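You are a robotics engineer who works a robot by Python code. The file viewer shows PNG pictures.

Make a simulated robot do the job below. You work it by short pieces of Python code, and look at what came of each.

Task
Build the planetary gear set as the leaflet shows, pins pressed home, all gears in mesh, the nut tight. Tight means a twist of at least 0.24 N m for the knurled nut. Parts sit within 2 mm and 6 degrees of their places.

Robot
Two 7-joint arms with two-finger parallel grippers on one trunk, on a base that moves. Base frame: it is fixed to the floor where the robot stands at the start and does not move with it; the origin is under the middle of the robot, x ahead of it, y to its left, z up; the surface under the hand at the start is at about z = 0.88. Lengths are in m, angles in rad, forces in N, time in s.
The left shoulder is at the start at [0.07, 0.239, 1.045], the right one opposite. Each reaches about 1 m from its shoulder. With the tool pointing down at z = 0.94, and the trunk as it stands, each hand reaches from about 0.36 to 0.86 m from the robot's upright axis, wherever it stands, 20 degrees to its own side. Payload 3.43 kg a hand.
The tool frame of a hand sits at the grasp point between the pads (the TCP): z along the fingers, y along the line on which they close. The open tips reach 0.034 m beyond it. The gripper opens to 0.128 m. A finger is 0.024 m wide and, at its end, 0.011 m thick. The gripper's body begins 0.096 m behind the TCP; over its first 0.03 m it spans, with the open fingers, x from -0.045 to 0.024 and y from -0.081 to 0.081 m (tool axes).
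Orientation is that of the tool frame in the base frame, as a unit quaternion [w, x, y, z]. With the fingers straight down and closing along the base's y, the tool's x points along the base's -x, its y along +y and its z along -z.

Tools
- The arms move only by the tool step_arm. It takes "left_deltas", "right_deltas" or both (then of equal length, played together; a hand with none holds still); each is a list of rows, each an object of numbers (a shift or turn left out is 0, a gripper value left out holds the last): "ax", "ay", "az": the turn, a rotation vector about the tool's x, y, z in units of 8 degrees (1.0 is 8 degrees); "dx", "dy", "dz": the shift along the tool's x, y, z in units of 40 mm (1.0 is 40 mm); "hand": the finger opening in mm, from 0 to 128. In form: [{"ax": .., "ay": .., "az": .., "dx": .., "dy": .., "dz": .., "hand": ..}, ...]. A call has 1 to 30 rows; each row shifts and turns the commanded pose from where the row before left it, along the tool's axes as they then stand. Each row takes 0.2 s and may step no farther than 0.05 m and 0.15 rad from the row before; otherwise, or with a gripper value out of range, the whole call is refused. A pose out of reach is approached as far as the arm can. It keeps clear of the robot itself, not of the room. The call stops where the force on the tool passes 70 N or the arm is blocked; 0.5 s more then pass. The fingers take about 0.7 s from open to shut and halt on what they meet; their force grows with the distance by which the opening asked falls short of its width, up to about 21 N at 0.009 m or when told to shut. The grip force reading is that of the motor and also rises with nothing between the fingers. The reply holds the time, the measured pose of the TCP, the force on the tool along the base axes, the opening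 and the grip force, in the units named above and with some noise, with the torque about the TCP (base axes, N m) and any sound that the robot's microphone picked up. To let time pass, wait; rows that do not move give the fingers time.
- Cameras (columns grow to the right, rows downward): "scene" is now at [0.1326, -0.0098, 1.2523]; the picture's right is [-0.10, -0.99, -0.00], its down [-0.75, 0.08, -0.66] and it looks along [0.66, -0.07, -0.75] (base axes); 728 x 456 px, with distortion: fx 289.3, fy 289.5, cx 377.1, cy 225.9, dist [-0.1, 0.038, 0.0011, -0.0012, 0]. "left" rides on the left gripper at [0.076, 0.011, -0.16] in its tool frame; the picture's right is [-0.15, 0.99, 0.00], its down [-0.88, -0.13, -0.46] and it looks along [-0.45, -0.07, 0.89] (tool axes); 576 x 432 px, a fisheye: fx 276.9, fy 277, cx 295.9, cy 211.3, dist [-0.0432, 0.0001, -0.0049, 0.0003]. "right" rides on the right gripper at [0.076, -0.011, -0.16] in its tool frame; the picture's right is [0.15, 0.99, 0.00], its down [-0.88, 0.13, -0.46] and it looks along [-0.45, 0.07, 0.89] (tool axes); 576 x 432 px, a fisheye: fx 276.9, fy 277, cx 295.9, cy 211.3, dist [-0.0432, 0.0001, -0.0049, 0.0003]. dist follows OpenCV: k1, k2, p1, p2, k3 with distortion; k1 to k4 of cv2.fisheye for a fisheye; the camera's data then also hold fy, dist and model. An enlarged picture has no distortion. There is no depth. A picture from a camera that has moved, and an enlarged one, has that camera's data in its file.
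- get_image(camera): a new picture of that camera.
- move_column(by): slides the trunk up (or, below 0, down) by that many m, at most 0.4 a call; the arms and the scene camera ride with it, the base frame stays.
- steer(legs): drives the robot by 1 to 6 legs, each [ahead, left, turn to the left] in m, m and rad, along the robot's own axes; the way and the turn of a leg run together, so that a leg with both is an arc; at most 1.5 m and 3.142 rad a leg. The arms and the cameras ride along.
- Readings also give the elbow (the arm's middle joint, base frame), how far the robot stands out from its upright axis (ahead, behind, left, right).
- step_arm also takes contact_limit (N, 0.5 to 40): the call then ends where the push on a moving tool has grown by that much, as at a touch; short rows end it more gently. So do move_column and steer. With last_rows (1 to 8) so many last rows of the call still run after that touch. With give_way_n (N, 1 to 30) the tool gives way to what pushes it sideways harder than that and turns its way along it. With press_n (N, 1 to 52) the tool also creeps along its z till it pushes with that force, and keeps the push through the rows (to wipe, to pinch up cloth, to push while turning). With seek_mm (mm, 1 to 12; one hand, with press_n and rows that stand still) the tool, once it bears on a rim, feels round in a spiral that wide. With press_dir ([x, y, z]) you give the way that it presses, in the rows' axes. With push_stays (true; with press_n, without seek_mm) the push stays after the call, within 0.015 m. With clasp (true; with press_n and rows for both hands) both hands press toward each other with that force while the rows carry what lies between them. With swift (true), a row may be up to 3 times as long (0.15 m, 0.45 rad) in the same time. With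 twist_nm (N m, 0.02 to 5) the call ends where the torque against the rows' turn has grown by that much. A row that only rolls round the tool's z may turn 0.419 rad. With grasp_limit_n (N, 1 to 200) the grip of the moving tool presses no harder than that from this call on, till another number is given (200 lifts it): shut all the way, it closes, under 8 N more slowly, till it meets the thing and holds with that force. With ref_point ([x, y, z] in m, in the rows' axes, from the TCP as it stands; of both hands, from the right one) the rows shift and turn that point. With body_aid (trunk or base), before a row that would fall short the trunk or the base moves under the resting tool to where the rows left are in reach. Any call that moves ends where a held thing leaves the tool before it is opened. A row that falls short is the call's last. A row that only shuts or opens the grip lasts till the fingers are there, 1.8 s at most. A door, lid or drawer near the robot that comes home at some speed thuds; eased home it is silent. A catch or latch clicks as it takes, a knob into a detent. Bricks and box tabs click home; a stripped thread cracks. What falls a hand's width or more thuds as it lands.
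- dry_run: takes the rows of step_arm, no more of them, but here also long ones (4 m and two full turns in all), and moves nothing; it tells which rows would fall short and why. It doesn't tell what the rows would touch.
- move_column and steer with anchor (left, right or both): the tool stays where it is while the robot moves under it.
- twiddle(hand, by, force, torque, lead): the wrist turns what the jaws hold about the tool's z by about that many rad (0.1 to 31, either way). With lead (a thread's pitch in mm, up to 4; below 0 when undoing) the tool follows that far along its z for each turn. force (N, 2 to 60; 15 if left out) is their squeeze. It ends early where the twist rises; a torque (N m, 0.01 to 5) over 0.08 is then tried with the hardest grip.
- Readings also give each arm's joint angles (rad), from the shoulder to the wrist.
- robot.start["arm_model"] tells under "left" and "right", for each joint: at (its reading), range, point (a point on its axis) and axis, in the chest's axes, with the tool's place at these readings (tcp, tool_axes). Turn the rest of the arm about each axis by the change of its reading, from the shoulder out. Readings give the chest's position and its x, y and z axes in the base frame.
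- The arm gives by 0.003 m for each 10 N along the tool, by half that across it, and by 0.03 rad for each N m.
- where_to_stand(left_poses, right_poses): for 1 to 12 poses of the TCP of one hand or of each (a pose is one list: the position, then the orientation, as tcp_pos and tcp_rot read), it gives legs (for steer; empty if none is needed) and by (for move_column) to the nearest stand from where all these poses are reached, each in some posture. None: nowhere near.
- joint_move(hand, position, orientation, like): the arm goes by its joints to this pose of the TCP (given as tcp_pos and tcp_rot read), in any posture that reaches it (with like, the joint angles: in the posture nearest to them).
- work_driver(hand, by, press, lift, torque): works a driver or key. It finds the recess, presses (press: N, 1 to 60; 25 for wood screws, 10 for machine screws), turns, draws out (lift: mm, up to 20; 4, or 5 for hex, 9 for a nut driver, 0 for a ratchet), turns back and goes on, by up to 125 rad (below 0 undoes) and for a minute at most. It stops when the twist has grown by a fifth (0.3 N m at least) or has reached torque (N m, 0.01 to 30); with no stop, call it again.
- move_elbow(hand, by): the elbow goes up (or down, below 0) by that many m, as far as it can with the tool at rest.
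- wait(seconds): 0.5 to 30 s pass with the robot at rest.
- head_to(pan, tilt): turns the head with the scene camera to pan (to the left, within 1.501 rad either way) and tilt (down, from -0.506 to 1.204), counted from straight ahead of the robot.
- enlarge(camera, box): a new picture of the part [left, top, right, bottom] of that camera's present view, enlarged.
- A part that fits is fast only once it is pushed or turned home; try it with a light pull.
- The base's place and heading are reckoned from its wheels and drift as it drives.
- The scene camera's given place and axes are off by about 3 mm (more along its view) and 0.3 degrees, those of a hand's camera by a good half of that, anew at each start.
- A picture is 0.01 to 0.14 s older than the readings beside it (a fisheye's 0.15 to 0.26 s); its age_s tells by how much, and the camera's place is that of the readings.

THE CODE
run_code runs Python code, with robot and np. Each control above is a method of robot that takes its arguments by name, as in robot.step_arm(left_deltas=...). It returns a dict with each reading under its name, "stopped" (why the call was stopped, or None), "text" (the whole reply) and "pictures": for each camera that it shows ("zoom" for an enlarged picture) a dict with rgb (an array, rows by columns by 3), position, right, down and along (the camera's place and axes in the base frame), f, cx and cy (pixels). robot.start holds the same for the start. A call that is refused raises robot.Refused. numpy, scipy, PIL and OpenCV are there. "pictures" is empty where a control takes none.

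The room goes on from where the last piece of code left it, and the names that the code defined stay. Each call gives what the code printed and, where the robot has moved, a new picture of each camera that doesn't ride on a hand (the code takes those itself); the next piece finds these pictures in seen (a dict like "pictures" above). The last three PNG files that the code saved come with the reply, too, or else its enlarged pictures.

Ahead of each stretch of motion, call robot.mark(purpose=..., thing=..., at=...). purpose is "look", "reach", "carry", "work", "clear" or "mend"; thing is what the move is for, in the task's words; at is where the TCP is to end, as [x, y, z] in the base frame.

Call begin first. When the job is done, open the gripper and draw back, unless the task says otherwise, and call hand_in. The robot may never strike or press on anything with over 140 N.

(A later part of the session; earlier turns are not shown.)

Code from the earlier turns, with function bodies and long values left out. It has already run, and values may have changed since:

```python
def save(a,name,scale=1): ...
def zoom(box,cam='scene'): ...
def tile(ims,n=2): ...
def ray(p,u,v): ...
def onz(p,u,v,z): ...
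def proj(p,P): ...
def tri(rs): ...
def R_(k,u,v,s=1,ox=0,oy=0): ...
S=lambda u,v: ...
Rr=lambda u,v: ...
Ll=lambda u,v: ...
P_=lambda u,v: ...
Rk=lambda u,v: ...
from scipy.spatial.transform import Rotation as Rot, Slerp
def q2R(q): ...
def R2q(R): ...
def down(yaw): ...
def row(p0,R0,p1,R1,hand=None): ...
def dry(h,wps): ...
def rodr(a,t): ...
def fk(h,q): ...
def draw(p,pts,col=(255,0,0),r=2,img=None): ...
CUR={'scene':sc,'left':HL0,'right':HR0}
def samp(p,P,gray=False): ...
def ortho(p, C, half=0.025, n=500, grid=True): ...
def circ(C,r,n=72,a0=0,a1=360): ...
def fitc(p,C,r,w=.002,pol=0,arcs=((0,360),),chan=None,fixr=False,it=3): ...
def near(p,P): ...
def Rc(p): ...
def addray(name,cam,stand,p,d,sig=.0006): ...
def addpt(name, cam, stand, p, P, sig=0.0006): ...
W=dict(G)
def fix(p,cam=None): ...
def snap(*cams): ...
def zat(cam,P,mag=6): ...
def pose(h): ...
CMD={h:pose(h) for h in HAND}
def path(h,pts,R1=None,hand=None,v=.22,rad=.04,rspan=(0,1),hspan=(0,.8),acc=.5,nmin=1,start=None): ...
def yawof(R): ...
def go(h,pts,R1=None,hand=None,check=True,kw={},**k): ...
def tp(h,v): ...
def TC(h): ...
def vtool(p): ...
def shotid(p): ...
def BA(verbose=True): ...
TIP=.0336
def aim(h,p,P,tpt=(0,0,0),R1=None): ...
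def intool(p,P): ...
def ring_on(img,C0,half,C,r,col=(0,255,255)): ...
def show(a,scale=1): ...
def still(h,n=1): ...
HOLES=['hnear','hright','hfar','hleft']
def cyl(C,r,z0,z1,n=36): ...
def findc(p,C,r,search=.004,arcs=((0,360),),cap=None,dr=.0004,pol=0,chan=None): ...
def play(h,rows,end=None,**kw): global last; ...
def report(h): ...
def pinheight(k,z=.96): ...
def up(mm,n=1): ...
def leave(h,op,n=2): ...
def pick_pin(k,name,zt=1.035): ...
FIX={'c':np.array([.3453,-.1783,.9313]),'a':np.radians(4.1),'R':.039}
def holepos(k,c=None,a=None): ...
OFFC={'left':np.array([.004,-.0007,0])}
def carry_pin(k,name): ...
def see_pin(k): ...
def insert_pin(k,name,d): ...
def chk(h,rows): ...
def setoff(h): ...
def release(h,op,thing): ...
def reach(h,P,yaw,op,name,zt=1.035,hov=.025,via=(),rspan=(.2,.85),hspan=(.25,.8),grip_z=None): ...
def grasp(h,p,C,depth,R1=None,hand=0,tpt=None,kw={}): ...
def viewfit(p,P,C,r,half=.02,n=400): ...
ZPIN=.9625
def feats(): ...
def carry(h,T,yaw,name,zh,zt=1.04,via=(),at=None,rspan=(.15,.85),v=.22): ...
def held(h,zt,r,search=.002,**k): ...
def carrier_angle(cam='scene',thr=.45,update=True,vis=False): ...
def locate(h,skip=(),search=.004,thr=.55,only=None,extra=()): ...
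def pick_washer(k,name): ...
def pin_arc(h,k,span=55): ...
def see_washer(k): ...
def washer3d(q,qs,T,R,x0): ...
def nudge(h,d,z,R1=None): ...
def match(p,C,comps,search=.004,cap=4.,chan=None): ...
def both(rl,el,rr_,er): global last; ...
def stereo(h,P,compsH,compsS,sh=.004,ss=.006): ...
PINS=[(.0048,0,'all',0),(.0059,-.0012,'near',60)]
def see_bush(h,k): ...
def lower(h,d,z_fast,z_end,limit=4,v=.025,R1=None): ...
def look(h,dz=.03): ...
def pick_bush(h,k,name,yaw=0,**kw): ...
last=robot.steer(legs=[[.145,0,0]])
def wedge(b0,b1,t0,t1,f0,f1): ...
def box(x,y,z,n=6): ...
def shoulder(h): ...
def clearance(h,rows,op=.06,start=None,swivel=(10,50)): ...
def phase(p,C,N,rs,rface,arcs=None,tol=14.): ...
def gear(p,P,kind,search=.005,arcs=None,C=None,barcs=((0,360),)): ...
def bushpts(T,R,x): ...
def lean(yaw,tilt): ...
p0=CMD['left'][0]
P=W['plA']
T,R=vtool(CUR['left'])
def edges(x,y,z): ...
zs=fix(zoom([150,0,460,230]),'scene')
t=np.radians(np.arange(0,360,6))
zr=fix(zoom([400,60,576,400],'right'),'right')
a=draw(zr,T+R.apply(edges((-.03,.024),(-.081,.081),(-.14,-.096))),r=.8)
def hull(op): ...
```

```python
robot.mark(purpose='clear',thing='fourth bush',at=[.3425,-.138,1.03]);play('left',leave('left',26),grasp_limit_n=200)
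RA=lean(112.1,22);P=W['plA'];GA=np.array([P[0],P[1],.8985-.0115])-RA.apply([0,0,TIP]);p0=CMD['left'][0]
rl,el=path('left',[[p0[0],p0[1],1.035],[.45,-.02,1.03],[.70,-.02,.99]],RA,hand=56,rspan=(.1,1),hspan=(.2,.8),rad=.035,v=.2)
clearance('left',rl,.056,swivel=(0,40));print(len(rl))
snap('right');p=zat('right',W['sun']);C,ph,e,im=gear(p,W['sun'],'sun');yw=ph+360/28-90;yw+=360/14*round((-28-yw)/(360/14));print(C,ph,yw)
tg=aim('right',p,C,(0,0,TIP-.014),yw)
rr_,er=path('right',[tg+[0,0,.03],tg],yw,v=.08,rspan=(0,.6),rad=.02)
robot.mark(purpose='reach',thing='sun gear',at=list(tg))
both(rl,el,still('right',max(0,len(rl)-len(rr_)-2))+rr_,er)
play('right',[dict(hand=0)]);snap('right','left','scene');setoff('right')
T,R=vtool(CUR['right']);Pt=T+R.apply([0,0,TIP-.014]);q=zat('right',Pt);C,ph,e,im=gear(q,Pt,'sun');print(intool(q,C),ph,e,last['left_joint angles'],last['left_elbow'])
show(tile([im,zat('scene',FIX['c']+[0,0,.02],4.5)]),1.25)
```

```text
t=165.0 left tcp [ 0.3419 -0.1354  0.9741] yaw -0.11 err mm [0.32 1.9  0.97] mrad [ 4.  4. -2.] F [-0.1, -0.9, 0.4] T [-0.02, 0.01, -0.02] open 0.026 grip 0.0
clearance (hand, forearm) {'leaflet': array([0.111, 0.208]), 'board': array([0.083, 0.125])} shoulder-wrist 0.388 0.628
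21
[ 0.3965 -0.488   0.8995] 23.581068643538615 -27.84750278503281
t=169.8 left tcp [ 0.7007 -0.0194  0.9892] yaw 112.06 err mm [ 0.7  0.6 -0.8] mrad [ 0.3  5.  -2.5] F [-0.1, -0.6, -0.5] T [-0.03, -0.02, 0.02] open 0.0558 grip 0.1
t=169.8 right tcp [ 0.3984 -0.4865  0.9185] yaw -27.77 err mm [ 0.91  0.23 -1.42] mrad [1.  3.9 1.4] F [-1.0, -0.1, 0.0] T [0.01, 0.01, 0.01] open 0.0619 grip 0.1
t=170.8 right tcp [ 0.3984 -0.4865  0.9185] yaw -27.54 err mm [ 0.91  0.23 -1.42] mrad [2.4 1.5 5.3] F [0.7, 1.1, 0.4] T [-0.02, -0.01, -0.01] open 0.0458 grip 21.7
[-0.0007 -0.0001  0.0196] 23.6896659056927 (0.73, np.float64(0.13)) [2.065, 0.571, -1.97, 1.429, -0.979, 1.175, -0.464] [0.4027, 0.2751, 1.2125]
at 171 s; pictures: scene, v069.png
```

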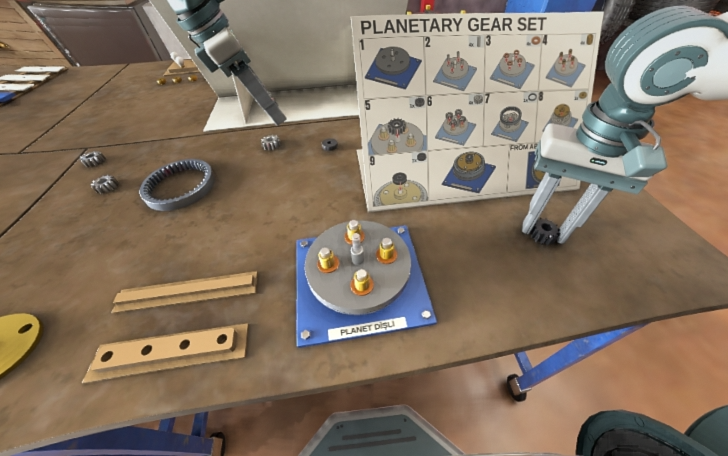

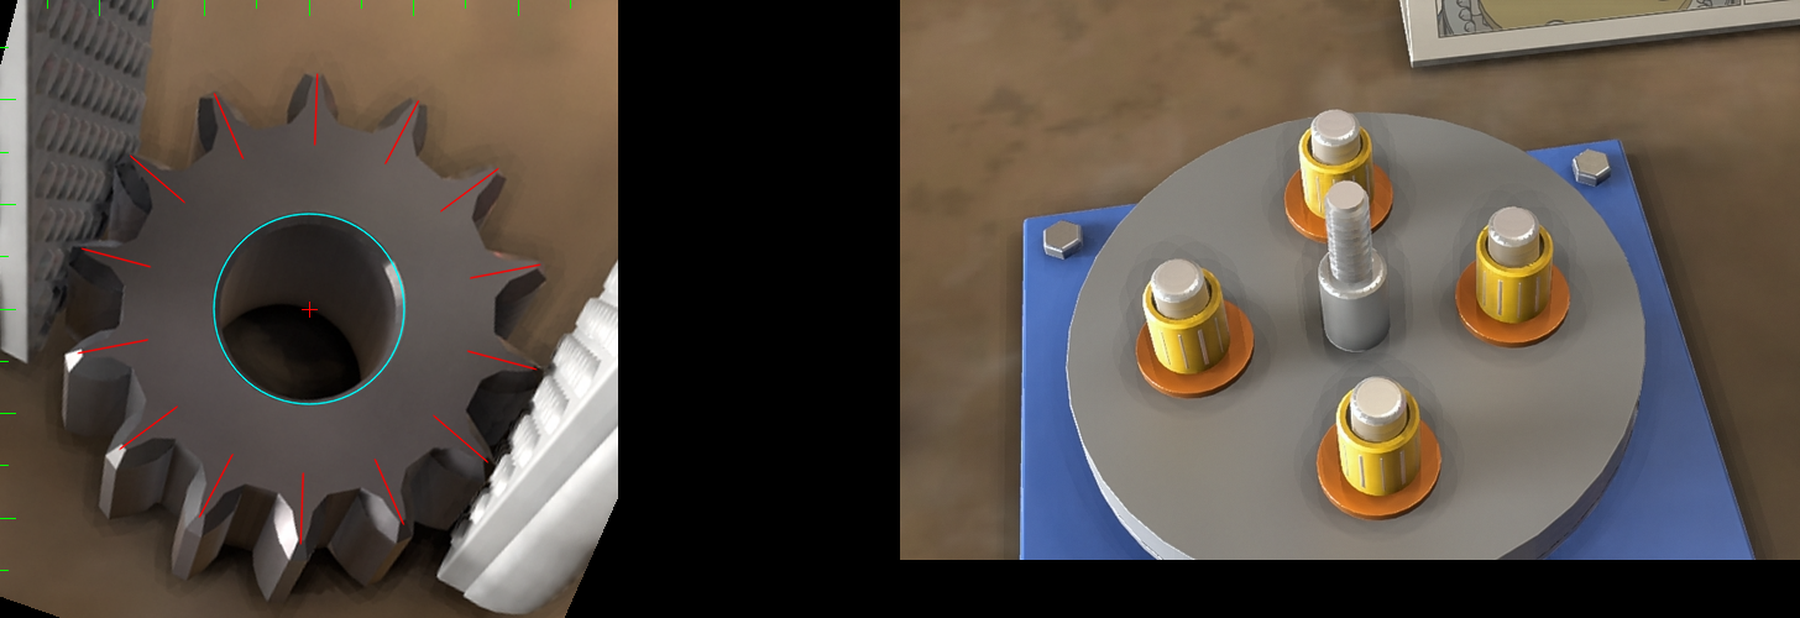

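```python
OFFC['right']=np.array([.001,-.0005,0])
carry('right',FIX['c'],-40.85,'sun gear',1.026,zt=1.042,at=.971)
def washers(h,ks=HOLES,thr=.7):
    out=[];ims=[]
    for k in ks:
        Pw=holepos(k)+[0,0,.0028]
        try: q=zat(h,Pw)
        except Exception: continue
        c,e,im=match(q,Pw,[(.014,0,'near',70)],.005,chan=[1,0,-1]);print('  washer',k,np.round((c-Pw)[:2]*1000,2),round(e,2));ims.append(im)
        if e>thr: out.append(c-Pw)
    return (np.median(out,axis=0) if out else None),ims
h='right';T,R=vtool(CUR[h]);Pt=T+R.apply([0,0,TIP-.014]);q=zat(h,Pt);C,ph,e,im=gear(q,Pt,'sun');print(C,intool(q,C),ph,e,last['right_joint angles'])
sh,ims=washers(h);a=FIX['a'];s2,ims2=locate(h);FIX['a']=a
print('delta',(FIX['c']+sh-C)[:2]*1000)
show(tile([im]+ims,5));show(tile(ims2,5));look(h,.04)
```

```text
t=174.4 right tcp [ 0.3462 -0.1769  1.0258] yaw -40.50 err mm [-0.1  0.9 -0.2] mrad [0.  0.  6.2] F [0.4, -0.5, -0.8] T [0.0, 0.0, -0.01] open 0.0458 grip 20.9
[ 0.345  -0.1785  1.0064] [-0.0008 -0.0001  0.0196] 10.786638034651828 (0.66, np.float64(0.11)) [2.531, 0.265, -1.89, 2.173, 2.393, -1.127, 2.265]
  washer hnear [-1.4   0.36] 0.85
  washer hright [-1.14  1.53] 0.18
  washer hfar [-2.26 -0.2 ] 0.17
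  washer hleft [-1.55  0.25] 0.83
   hnear [-1.44 -0.84] 0.58
   hright [-1.24  0.6 ] 0.42
   hfar [ 1.12 -3.84] 0.51
   hleft [-2.28  0.68] 0.61
   post [-1.16 -0.12] 0.25
  shift mm [-1.67  0.65  1.58] angle 5.71 res [ 0.02  0.12 -0.02 -0.12  0.24  0.41]
delta [-1.1371  1.5211]
at 174 s; pictures: scene, v070.png, v071.png, v072.png
```

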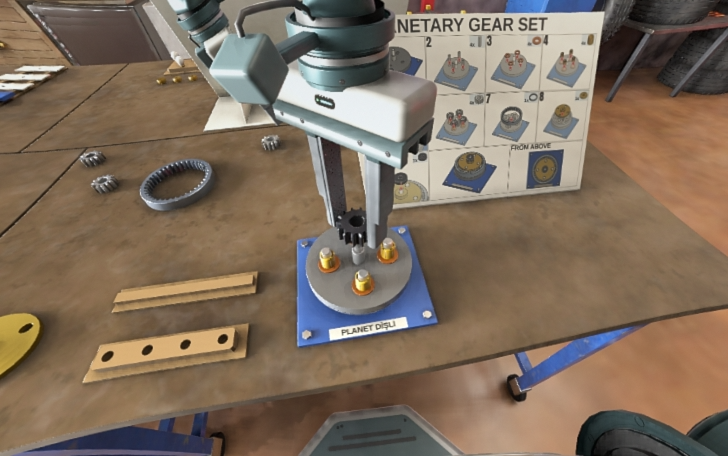

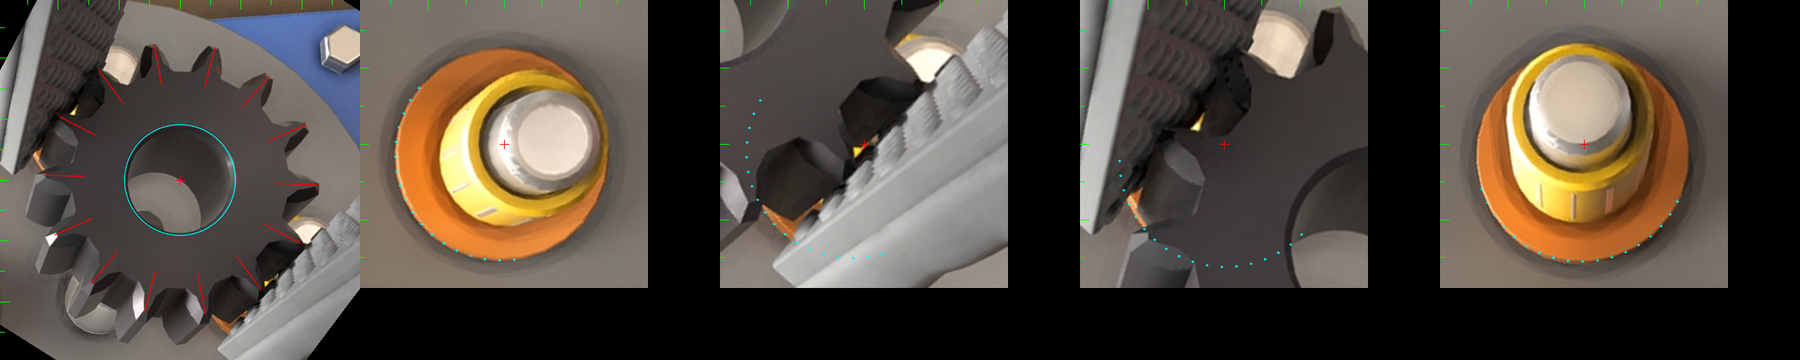

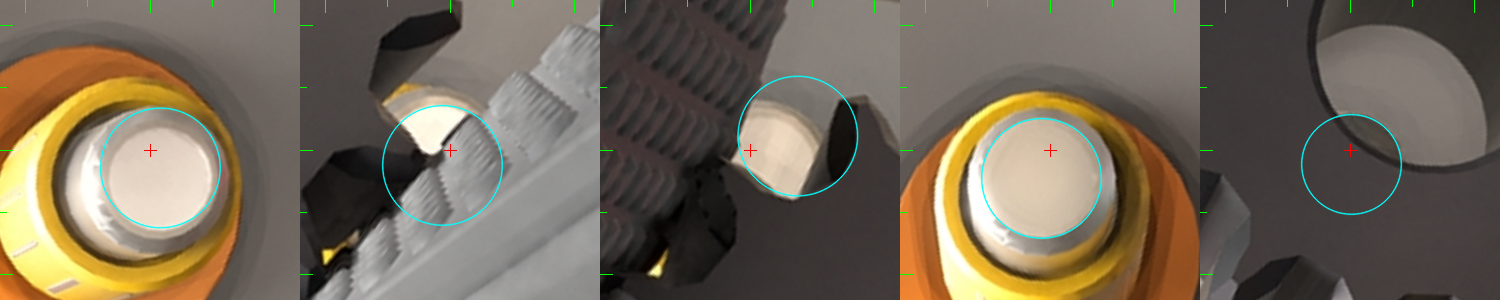

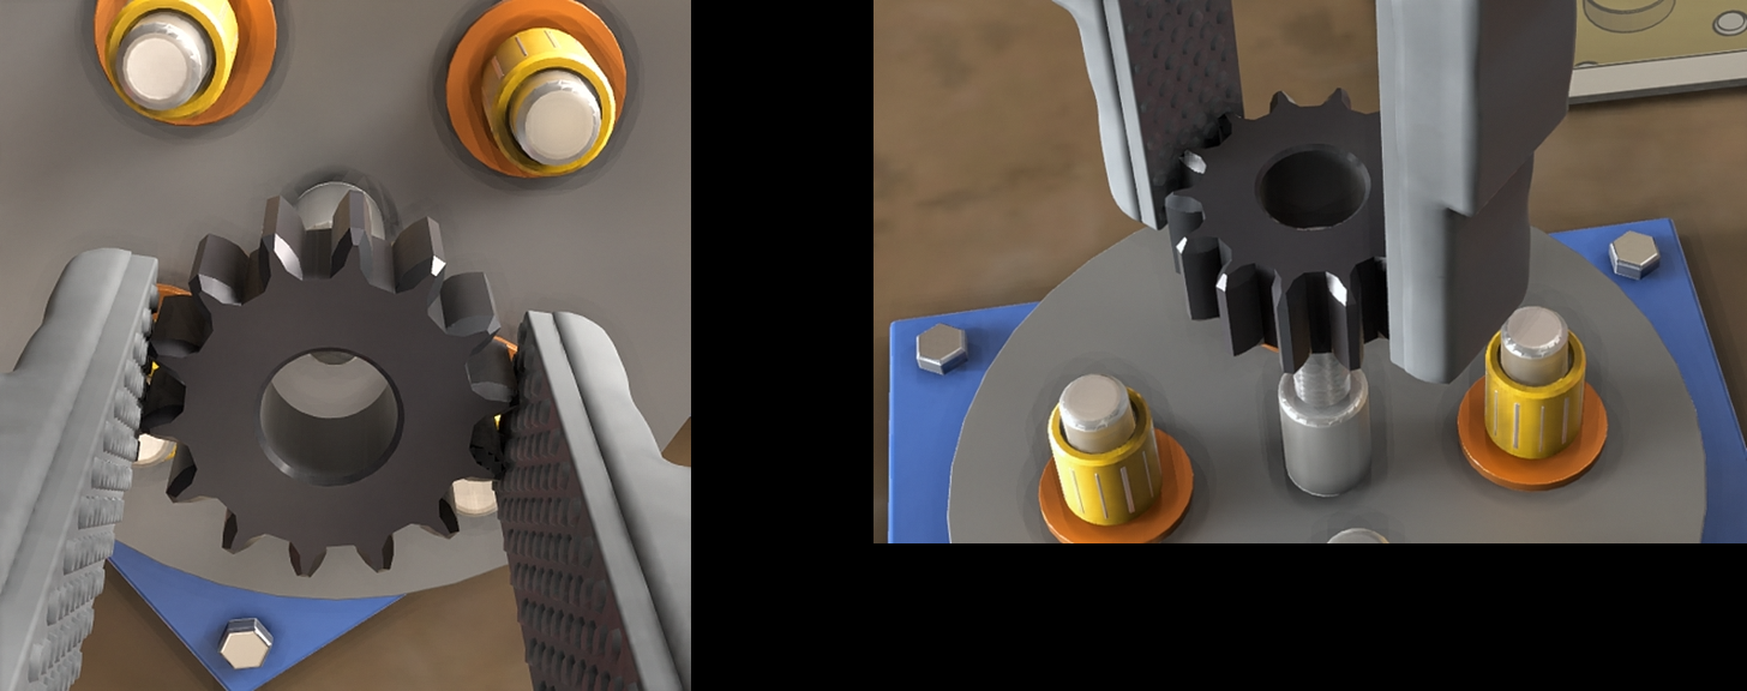

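```python
def nudge(h,d,z,R1=None,v=.04,kw={}):
    c0=CMD[h][0];zv=vtool(CUR[h])[0][2];dz=z-zv;d=np.array([d[0],d[1],0])
    rows,end=path(h,([c0+d+[0,0,dz*.4]] if dz<-.012 else [])+[c0+d+[0,0,dz]],R1,v=v,nmin=2,rad=.005,rspan=(0,.8));play(h,rows+still(h),end,**kw);snap(h,'scene')
    if last['stopped']: CMD[h]=(np.array([*CMD[h][0][:2],vtool(CUR[h])[0][2]]),CMD[h][1])
nudge('right',[-.0011,.0014],.9985)
h='right';T,R=vtool(CUR[h]);Pt=T+R.apply([0,0,TIP-.014]);q=zat(h,Pt);C,ph,e,im=gear(q,Pt,'sun');print(T,C,intool(q,C),ph,e)
Pp=np.array([*FIX['c'][:2],.9814]);c,r,e=findc(q,Pp,.004,.004,dr=0);print(c,e,(c-C)*1000)
show(tile([im,viewfit(q,Pp,c,r,.012,500)]),1.4)
```

```text
t=175.6 right tcp [ 0.3455 -0.1752  0.9962] yaw -40.50 err mm [ 0.3   1.2  -2.31] mrad [0.  0.  6.2] F [0.1, -0.6, -1.5] T [0.03, 0.02, 0.02] open 0.0458 grip 21.6
[ 0.3451 -0.1769  0.9975] [ 0.3459 -0.1772  0.9779] [-0.0008  0.0003  0.0196] 11.054314887558478 (0.61, np.float64(0.11))
[ 0.3452 -0.1773  0.9814] 0.8015993205778277 [-0.7597 -0.0685  3.4558]
at 176 s; pictures: scene, v073.png
```

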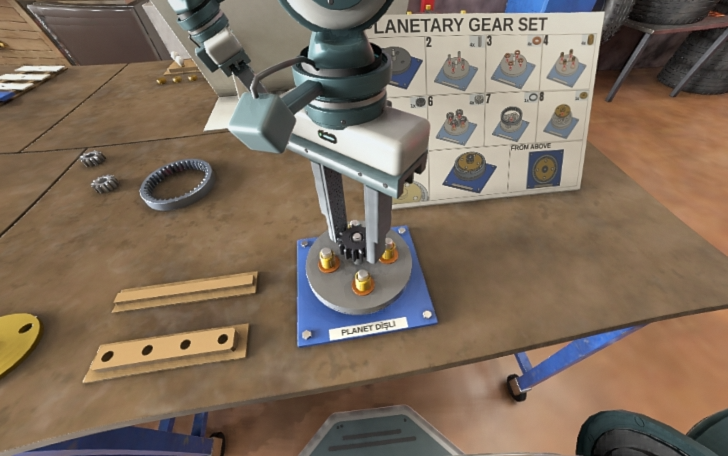

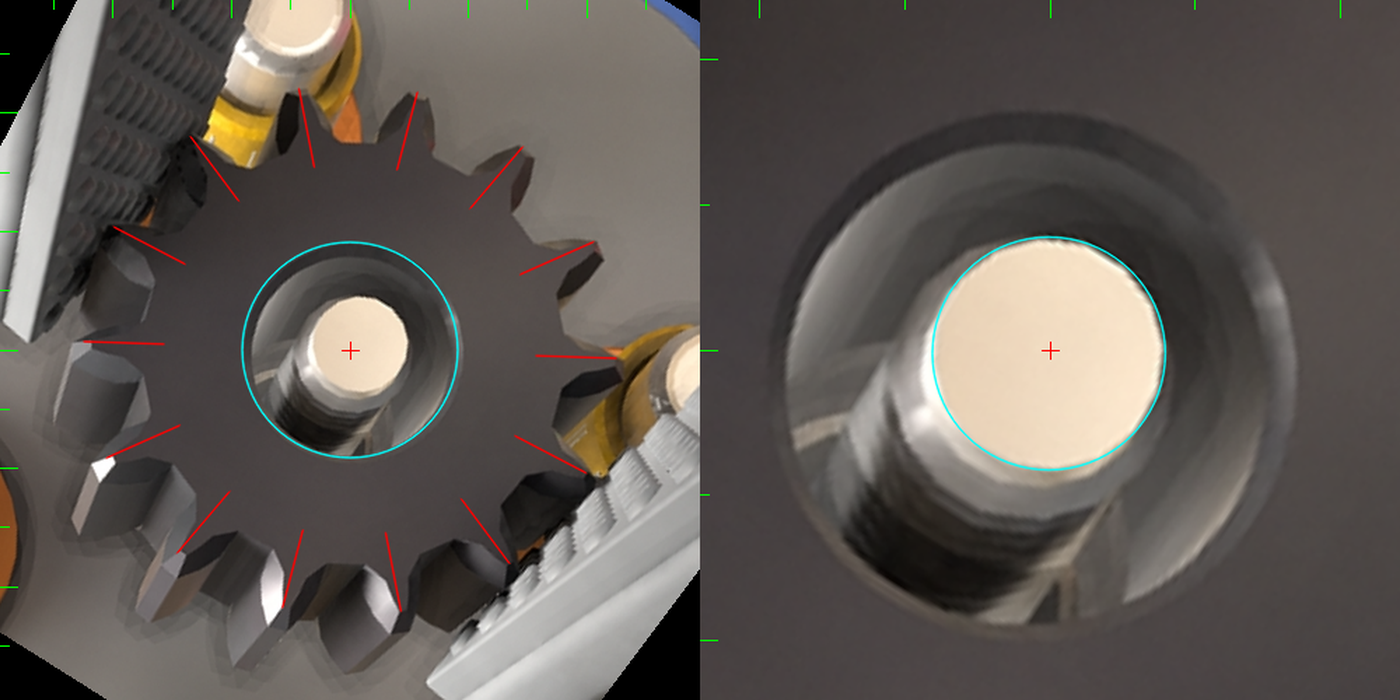

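```python
z=lower('right',[-.0005,.0002],.9945,.969,limit=5);look('right')
```

```text
t=176.9 right tcp [ 0.3441 -0.1763  0.9922] yaw -40.60 err mm [-0.6  -0.1  22.23] mrad [ 1.2 -2.6  4.3] F [0.9, 1.3, -2.1] T [0.06, -0.05, -0.05] open 0.0458 grip 20.6
   > stopped in row 4 (right hand): the force on the tool changed by as much as was asked; the commanded pose now lies on the row's line, as far along as the tool got
z 0.9906
at 177 s; pictures: scene, v074.png
```

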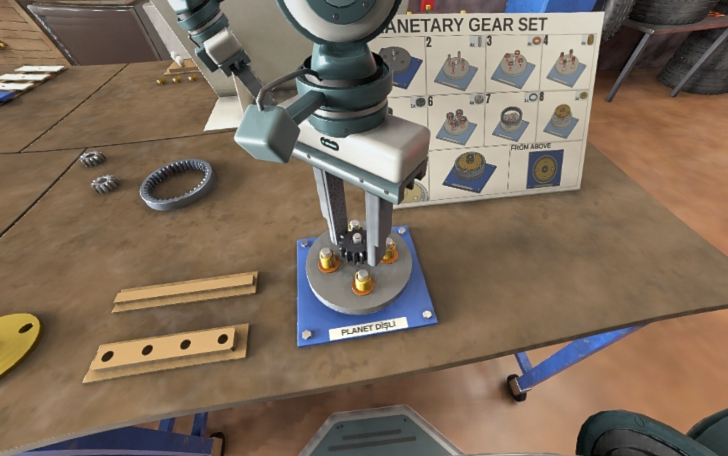

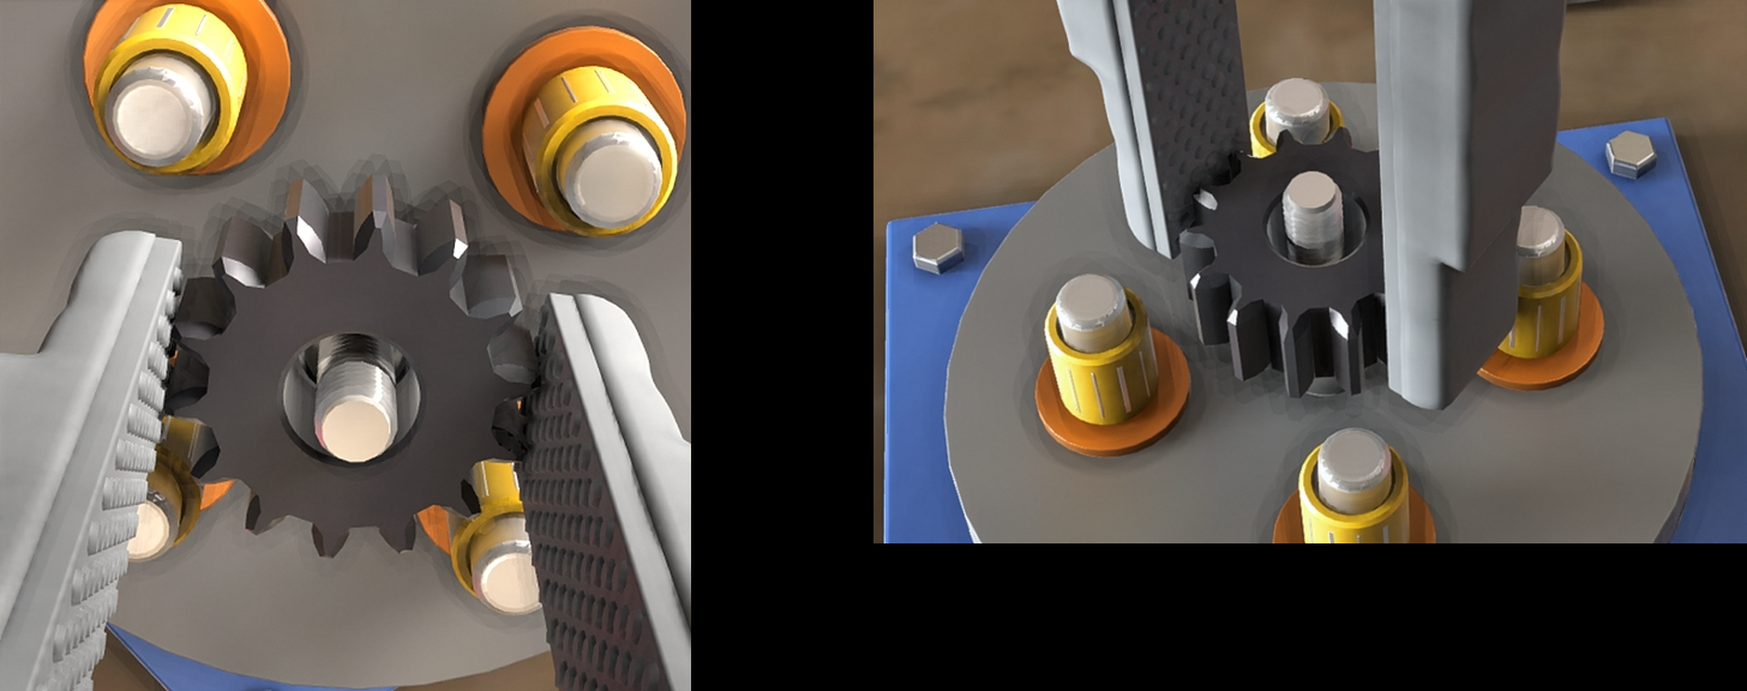

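```python
h='right';T,R=vtool(CUR[h]);Pt=T+R.apply([0,0,TIP-.014]);q=zat(h,Pt);C,ph,e,im=gear(q,Pt,'sun',search=.003);print(T,C,intool(q,C),ph,e)
c,r,e=findc(q,Pp,.004,.004,dr=0);print(c,e,(c-C)*1000);show(im)
c0=CMD[h][0];d=np.array([.0004,.0006,0])
r1,e1=path(h,[c0+d+[0,0,-.004]],v=.01);r2,e2=path(h,[c0+d+[0,0,-.0215]],v=.02,acc=5,start=e1)
play(h,r1+r2,e2,contact_limit=7);snap(h,'scene');z=vtool(CUR[h])[0][2];print(z)
if last['stopped']: CMD[h]=(np.array([*CMD[h][0][:2],z]),CMD[h][1])
look(h)
```

```text
[ 0.3457 -0.1763  0.9906] [ 0.3464 -0.1772  0.971 ] [-0.0011 -0.0004  0.0196] 10.914226754675099 (0.58, np.float64(0.12))
[ 0.3463 -0.1761  0.9814] 0.7628275460264179 [-0.1072  1.0732 10.3771]
t=179.0 right tcp [ 0.3461 -0.1762  0.9713] yaw -40.60 err mm [ 1.   -0.6   2.18] mrad [ 1.7 -7.   4.3] F [5.2, 0.8, -0.5] T [-0.01, -0.04, 0.02] open 0.0458 grip 21.5
0.9714786299573875
at 179 s; pictures: scene, v075.png, v076.png
```

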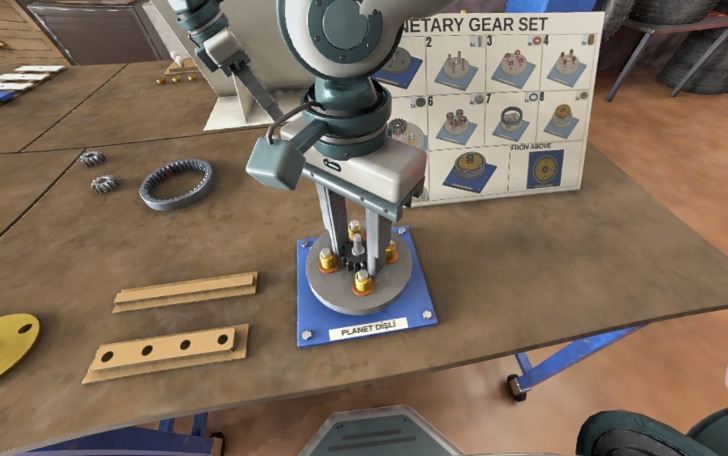

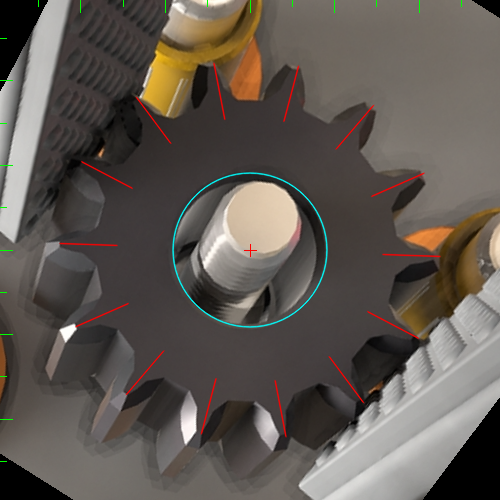

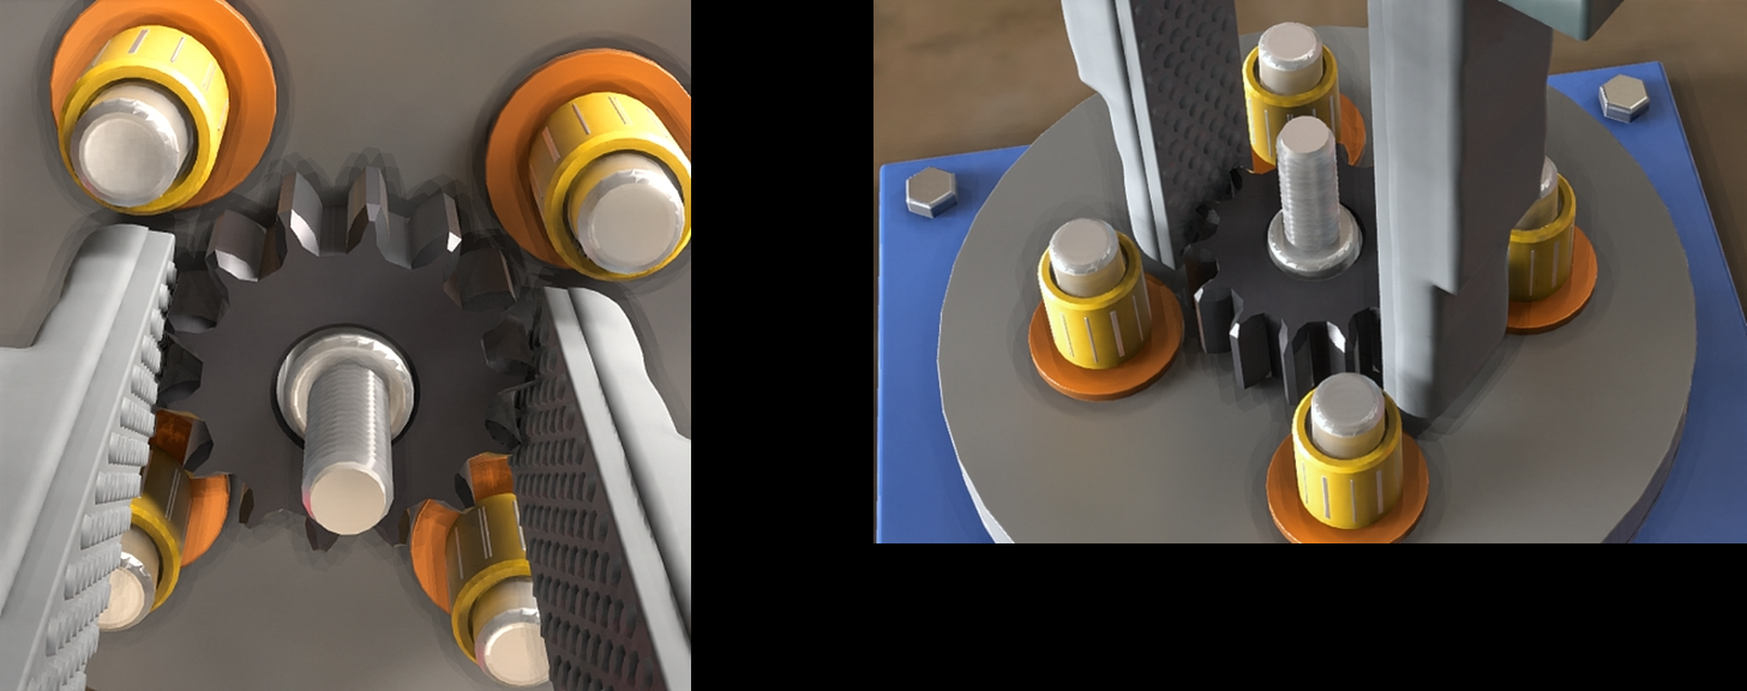

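```python
release('right',53,'sun gear')
p0=CMD['right'][0]
rr_,er=path('right',[[p0[0],p0[1],1.04],[.39,-.47,1.04]],-10,rspan=(.3,1),rad=.035,v=.2)
rl,el=path('left',[[.735,-.12,.975],GA+[0,.004,.045],GA+[0,0,.03]],RA,rad=.03,v=.11)
clearance('left',rl,.056,swivel=(0,40));clearance('right',rr_,.053,swivel=(20,60))
robot.mark(purpose='reach',thing='first planet gear',at=list(GA))
both(rl+still('left'),el,rr_,er)
snap('left','right','scene');setoff('left');print(last['left_joint angles'],last['left_elbow'])
P=W['plA'];p=zat('left',P);C,ph,e,im=gear(p,P,'pl');print(C,ph,e,intool(p,C))
Ps=np.array([*FIX['c'][:2],.9505]);qs=zat('scene',Ps);Cs,phs,e,im2=gear(qs,Ps,'sun');print('sun',Cs,phs,e)
show(tile([im,im2,p],3));show(tile([CUR['left'],CUR['right']]),1.5)
```

```text
t=180.5 right tcp [ 0.3462 -0.1764  0.9716] yaw -40.50 err mm [ 1.1  -0.8   2.48] mrad [0.  0.  6.2] F [-0.1, -0.7, -0.1] T [0.02, -0.02, 0.0] open 0.0525 grip 0.1
clearance (hand, forearm) {'leaflet': array([0.04 , 0.039]), 'board': array([0.045, 0.084])} shoulder-wrist 0.628 0.697
clearance (hand, forearm) {'leaflet': array([0.123, 0.206]), 'board': array([0.414, 0.43 ])} shoulder-wrist 0.387 0.419
t=184.3 left tcp [ 0.7467 -0.2327  0.9476] yaw 111.86 err mm [ 0.64 -0.36 -0.55] mrad [ 1.   1.8 -4.7] F [-0.3, -0.1, 0.3] T [-0.02, 0.03, -0.01] open 0.0558 grip 0.0
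t=184.3 right tcp [ 0.3888 -0.4713  1.0405] yaw -9.87 err mm [-1.2 -1.3  0.5] mrad [4.5 5.6 2.3] F [0.6, -0.5, -0.4] T [-0.03, 0.01, 0.01] open 0.0525 grip 0.0
[1.922, 0.115, -1.92, 1.063, -0.984, 1.124, -0.36] [0.4691, 0.0906, 1.1817]
[ 0.751  -0.2432  0.898 ] 7.3546409084812785 (0.82, np.float64(0.15)) [-0.0086  0.0003  0.0493]
sun [ 0.3468 -0.1775  0.9505] 10.73329710051034 (0.62, np.float64(0.12))
at 184 s; pictures: scene, v077.png, v078.png
```

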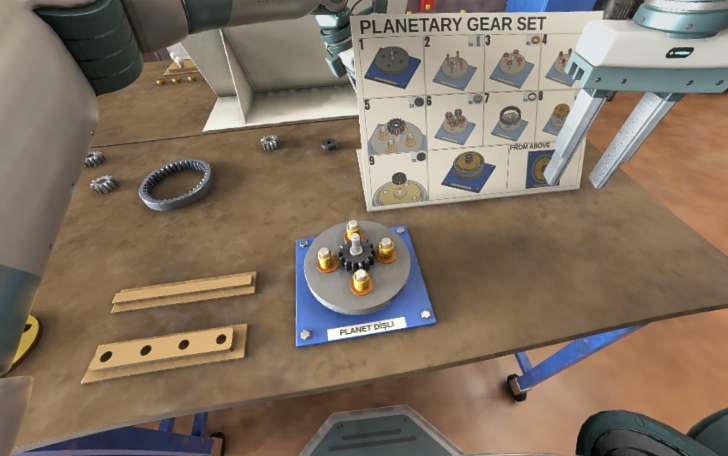

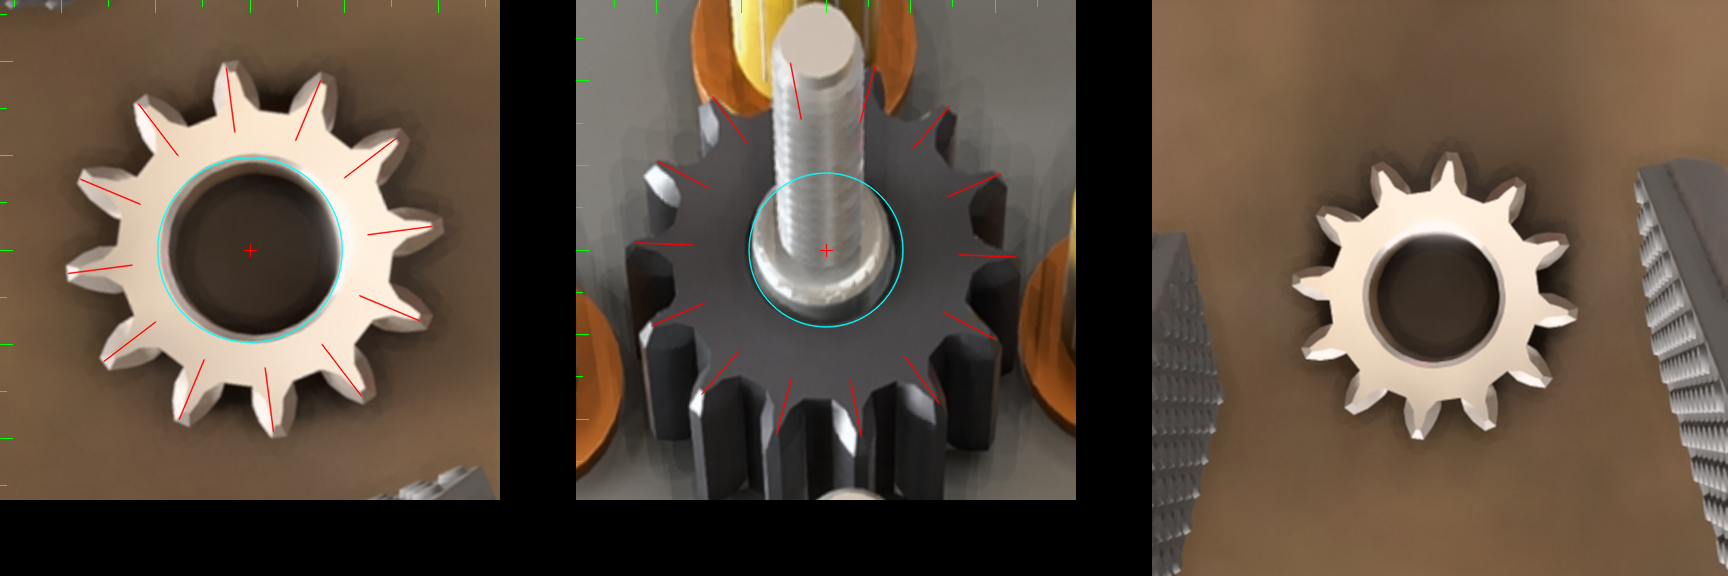

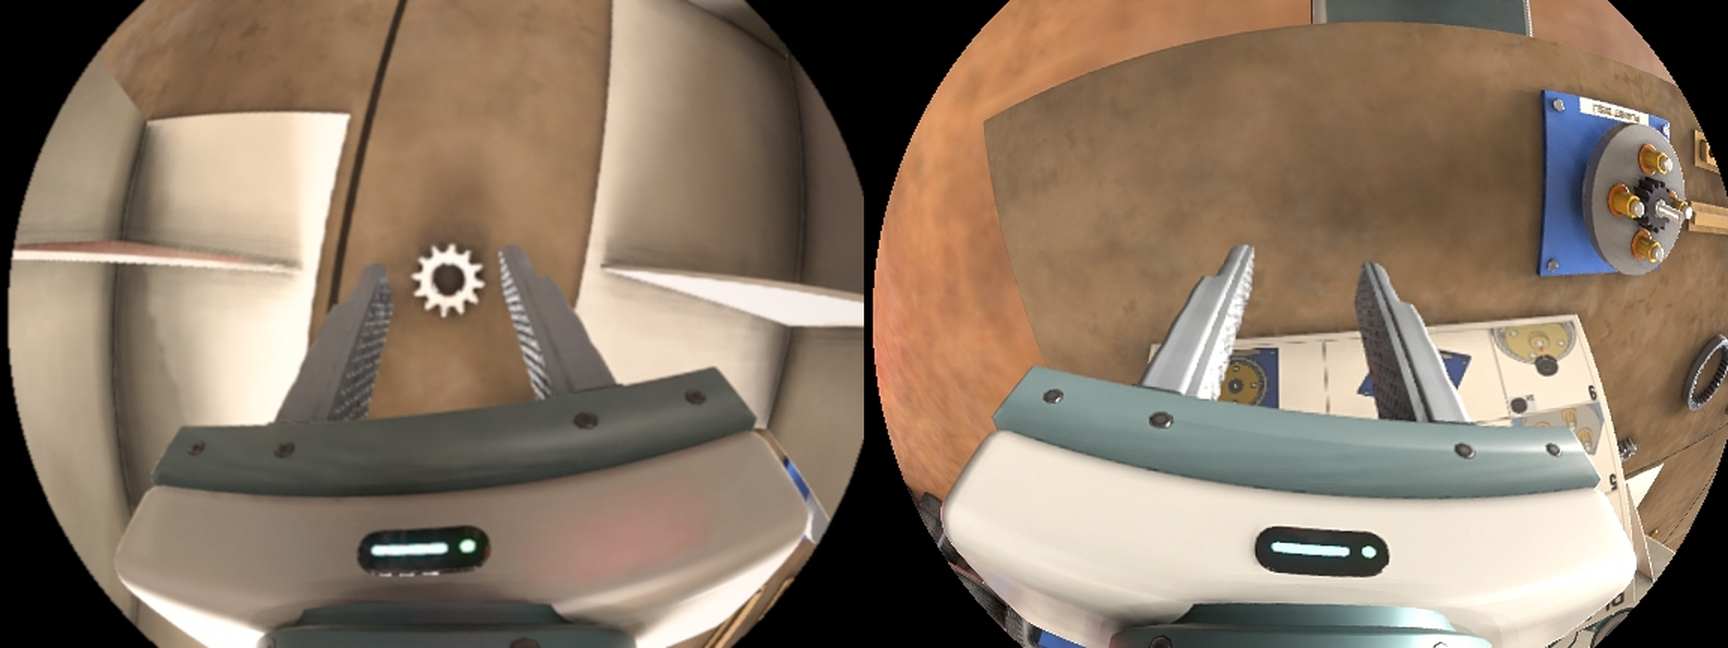

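```python
TH={'hfar':0,'hleft':90,'hnear':180,'hright':270}
def wrap(a,p): return (a+p/2)%p-p/2
def want(k,phs):
    th=np.degrees(FIX['a'])+TH[k];u=(th-phs)/(360/14);return (th+180-30*(.5-u))%30
def zrot(R,a): return Rot.from_euler('z',a,degrees=True)*R
tpA=np.array([0,0,TIP])+RA.inv().apply([0,0,.0115])
grasp('left',p,C,0,R1=zrot(RA,.3),tpt=tpA);assert .036<last['left_opening']<.042
h='left';T,R=vtool(CUR[h]);Pt=T+R.apply(tpA);Pt[2]=.898;q=zat(h,Pt);C,ph,e,im=gear(q,Pt,'pl');tpA=intool(q,C);print(tpA,ph,e)
yw=yawof(CMD[h][1]);d=wrap(want('hright',phs)-ph,30);print('turn',d,'->',yw+d)
R1=zrot(CMD[h][1],d);Tg=holepos('hright')*[1,1,0]+[0,0,ZPIN+.004+.018]-R1.apply(tpA)+[-.001,-.001,0];print(Tg)
p0=CMD[h][0];robot.mark(purpose='carry',thing='first planet gear',at=[Tg[0],Tg[1],.972])
rows,end=path(h,[p0+[0,0,.045],[.72,-.04,.985],[.45,-.05,1.04],[Tg[0],Tg[1],1.04],Tg],R1,rspan=(.4,.85),rad=.035,v=.19)
print(len(rows));clearance(h,rows,.04,swivel=(0,40));chk(h,rows);play(h,rows+still(h),end);snap(h,'scene','right')
def see_planet(h,k,tpt):
    T,R=vtool(CUR[h]);Pt=T+R.apply(tpt);q=zat(h,Pt);C,ph,e,im=gear(q,Pt,'pl',search=.003);print('planet',C,intool(q,C),round(ph,2),e)
    P=holepos(k)*[1,1,0]+[0,0,ZPIN];c,e,im2=match(q,P,PINS,.005);print('pin',c,round(e,2),'delta',np.round((c-C)*1000,2))
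    Ps=np.array([*FIX['c'][:2],.9505]);out=[];ims=[im,im2]
    for cam in (h,'scene'):
        Cs,p_,e,i=gear(zat(cam,Ps),Ps,'sun',search=.003);print('sun by',cam,np.round((Cs-Ps)[:2]*1000,2),round(p_,2),e,'turn planet by',round(wrap(want(k,p_)-ph,30),2));out.append(p_);ims.append(i)
    show(tile(ims,4));return (c-C)[:2],ph,out
d,ph,ps=see_planet('left','hright',tpA)
```

```text
t=186.1 left tcp [ 0.7463 -0.2301  0.9181] yaw 112.21 err mm [ 1.42  0.51 -0.76] mrad [ 1.9  4.5 -4.7] F [-0.7, 0.7, 0.1] T [-0.02, -0.04, 0.04] open 0.039 grip 20.7
[ 0.0043 -0.0001  0.0241] 7.246011850146096 (0.82, np.float64(0.13))
turn -10.776525134074923 -> 101.62347486592509
[ 0.3444 -0.2045  1.0052]
21
clearance (hand, forearm) {'leaflet': array([0.036, 0.037]), 'board': array([0.05 , 0.085])} shoulder-wrist 0.368 0.692
t=190.8 left tcp [ 0.346  -0.2027  1.0104] yaw 101.49 err mm [1.63 1.76 5.19] mrad [ 2.   0.2 -2.2] F [-0.4, 0.2, -0.4] T [0.01, 0.01, -0.01] open 0.039 grip 20.8
planet [ 0.3483 -0.216   0.9879] [ 0.0043 -0.0001  0.0241] 26.77 (0.79, np.float64(0.14))
pin [ 0.3481 -0.2144  0.9625] 0.64 delta [ -0.21   1.53 -25.43]
sun by left [-0.88  0.68] 11.76 (0.68, np.float64(0.08)) turn planet by -1.49
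sun by scene [ 2.08 -0.04] 10.59 (0.59, np.float64(0.13)) turn planet by -0.13
at 191 s; pictures: scene, v079.png
```

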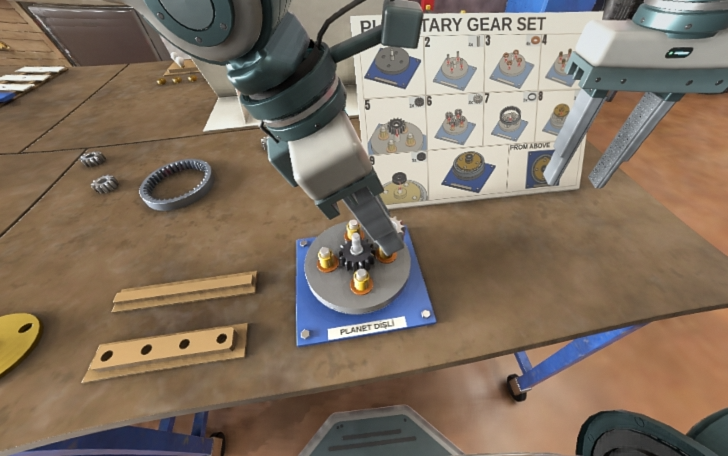

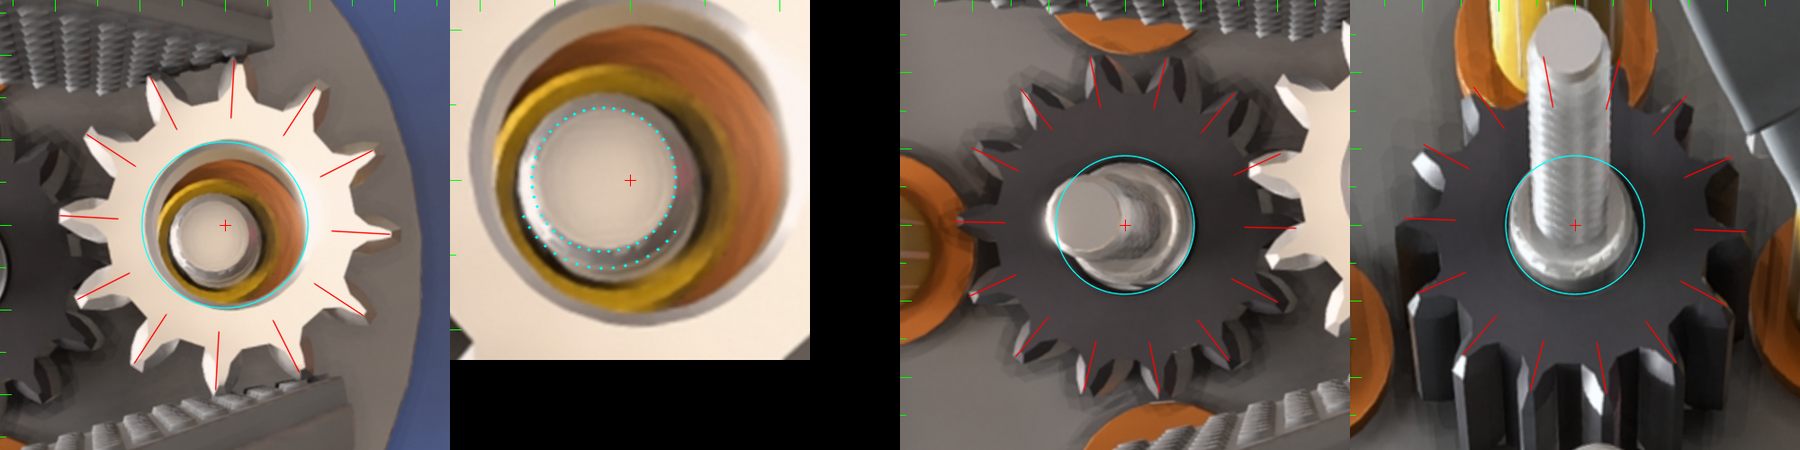

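```python
def ztop(h,tpt,z):
    T,R=vtool(CUR[h]);return z-R.apply(tpt)[2]
def turn_about(h,tpt,a):
    R0=CMD[h][1];R1=zrot(R0,a);return R1,(R0.apply(tpt)-R1.apply(tpt))[:2]
R1,dd=turn_about('left',tpA,-.6)
nudge('left',d+dd,ztop('left',tpA,.9565+.018),R1)
d,ph,ps=see_planet('left','hright',tpA)
q=zat('right',holepos('hright')+[0,0,.03]);show(q,1.5)
```

```text
t=191.8 left tcp [ 0.3469 -0.2007  0.9939] yaw 100.94 err mm [2.6  2.2  2.13] mrad [ 3.4  2.6 -2.3] F [0.0, 0.2, 0.3] T [0.01, 0.01, 0.0] open 0.039 grip 21.3
planet [ 0.3483 -0.2137  0.9727] [ 0.0044 -0.0003  0.0241] 26.05 (0.8, np.float64(0.13))
pin [ 0.3493 -0.2141  0.9625] 0.7 delta [  0.99  -0.36 -10.21]
sun by left [0.24 1.64] 11.52 (0.67, np.float64(0.08)) turn planet by -0.5
sun by scene [ 2.16 -0.16] 11.02 (0.62, np.float64(0.1)) turn planet by 0.08
at 192 s; pictures: scene, v080.png, v081.png
```

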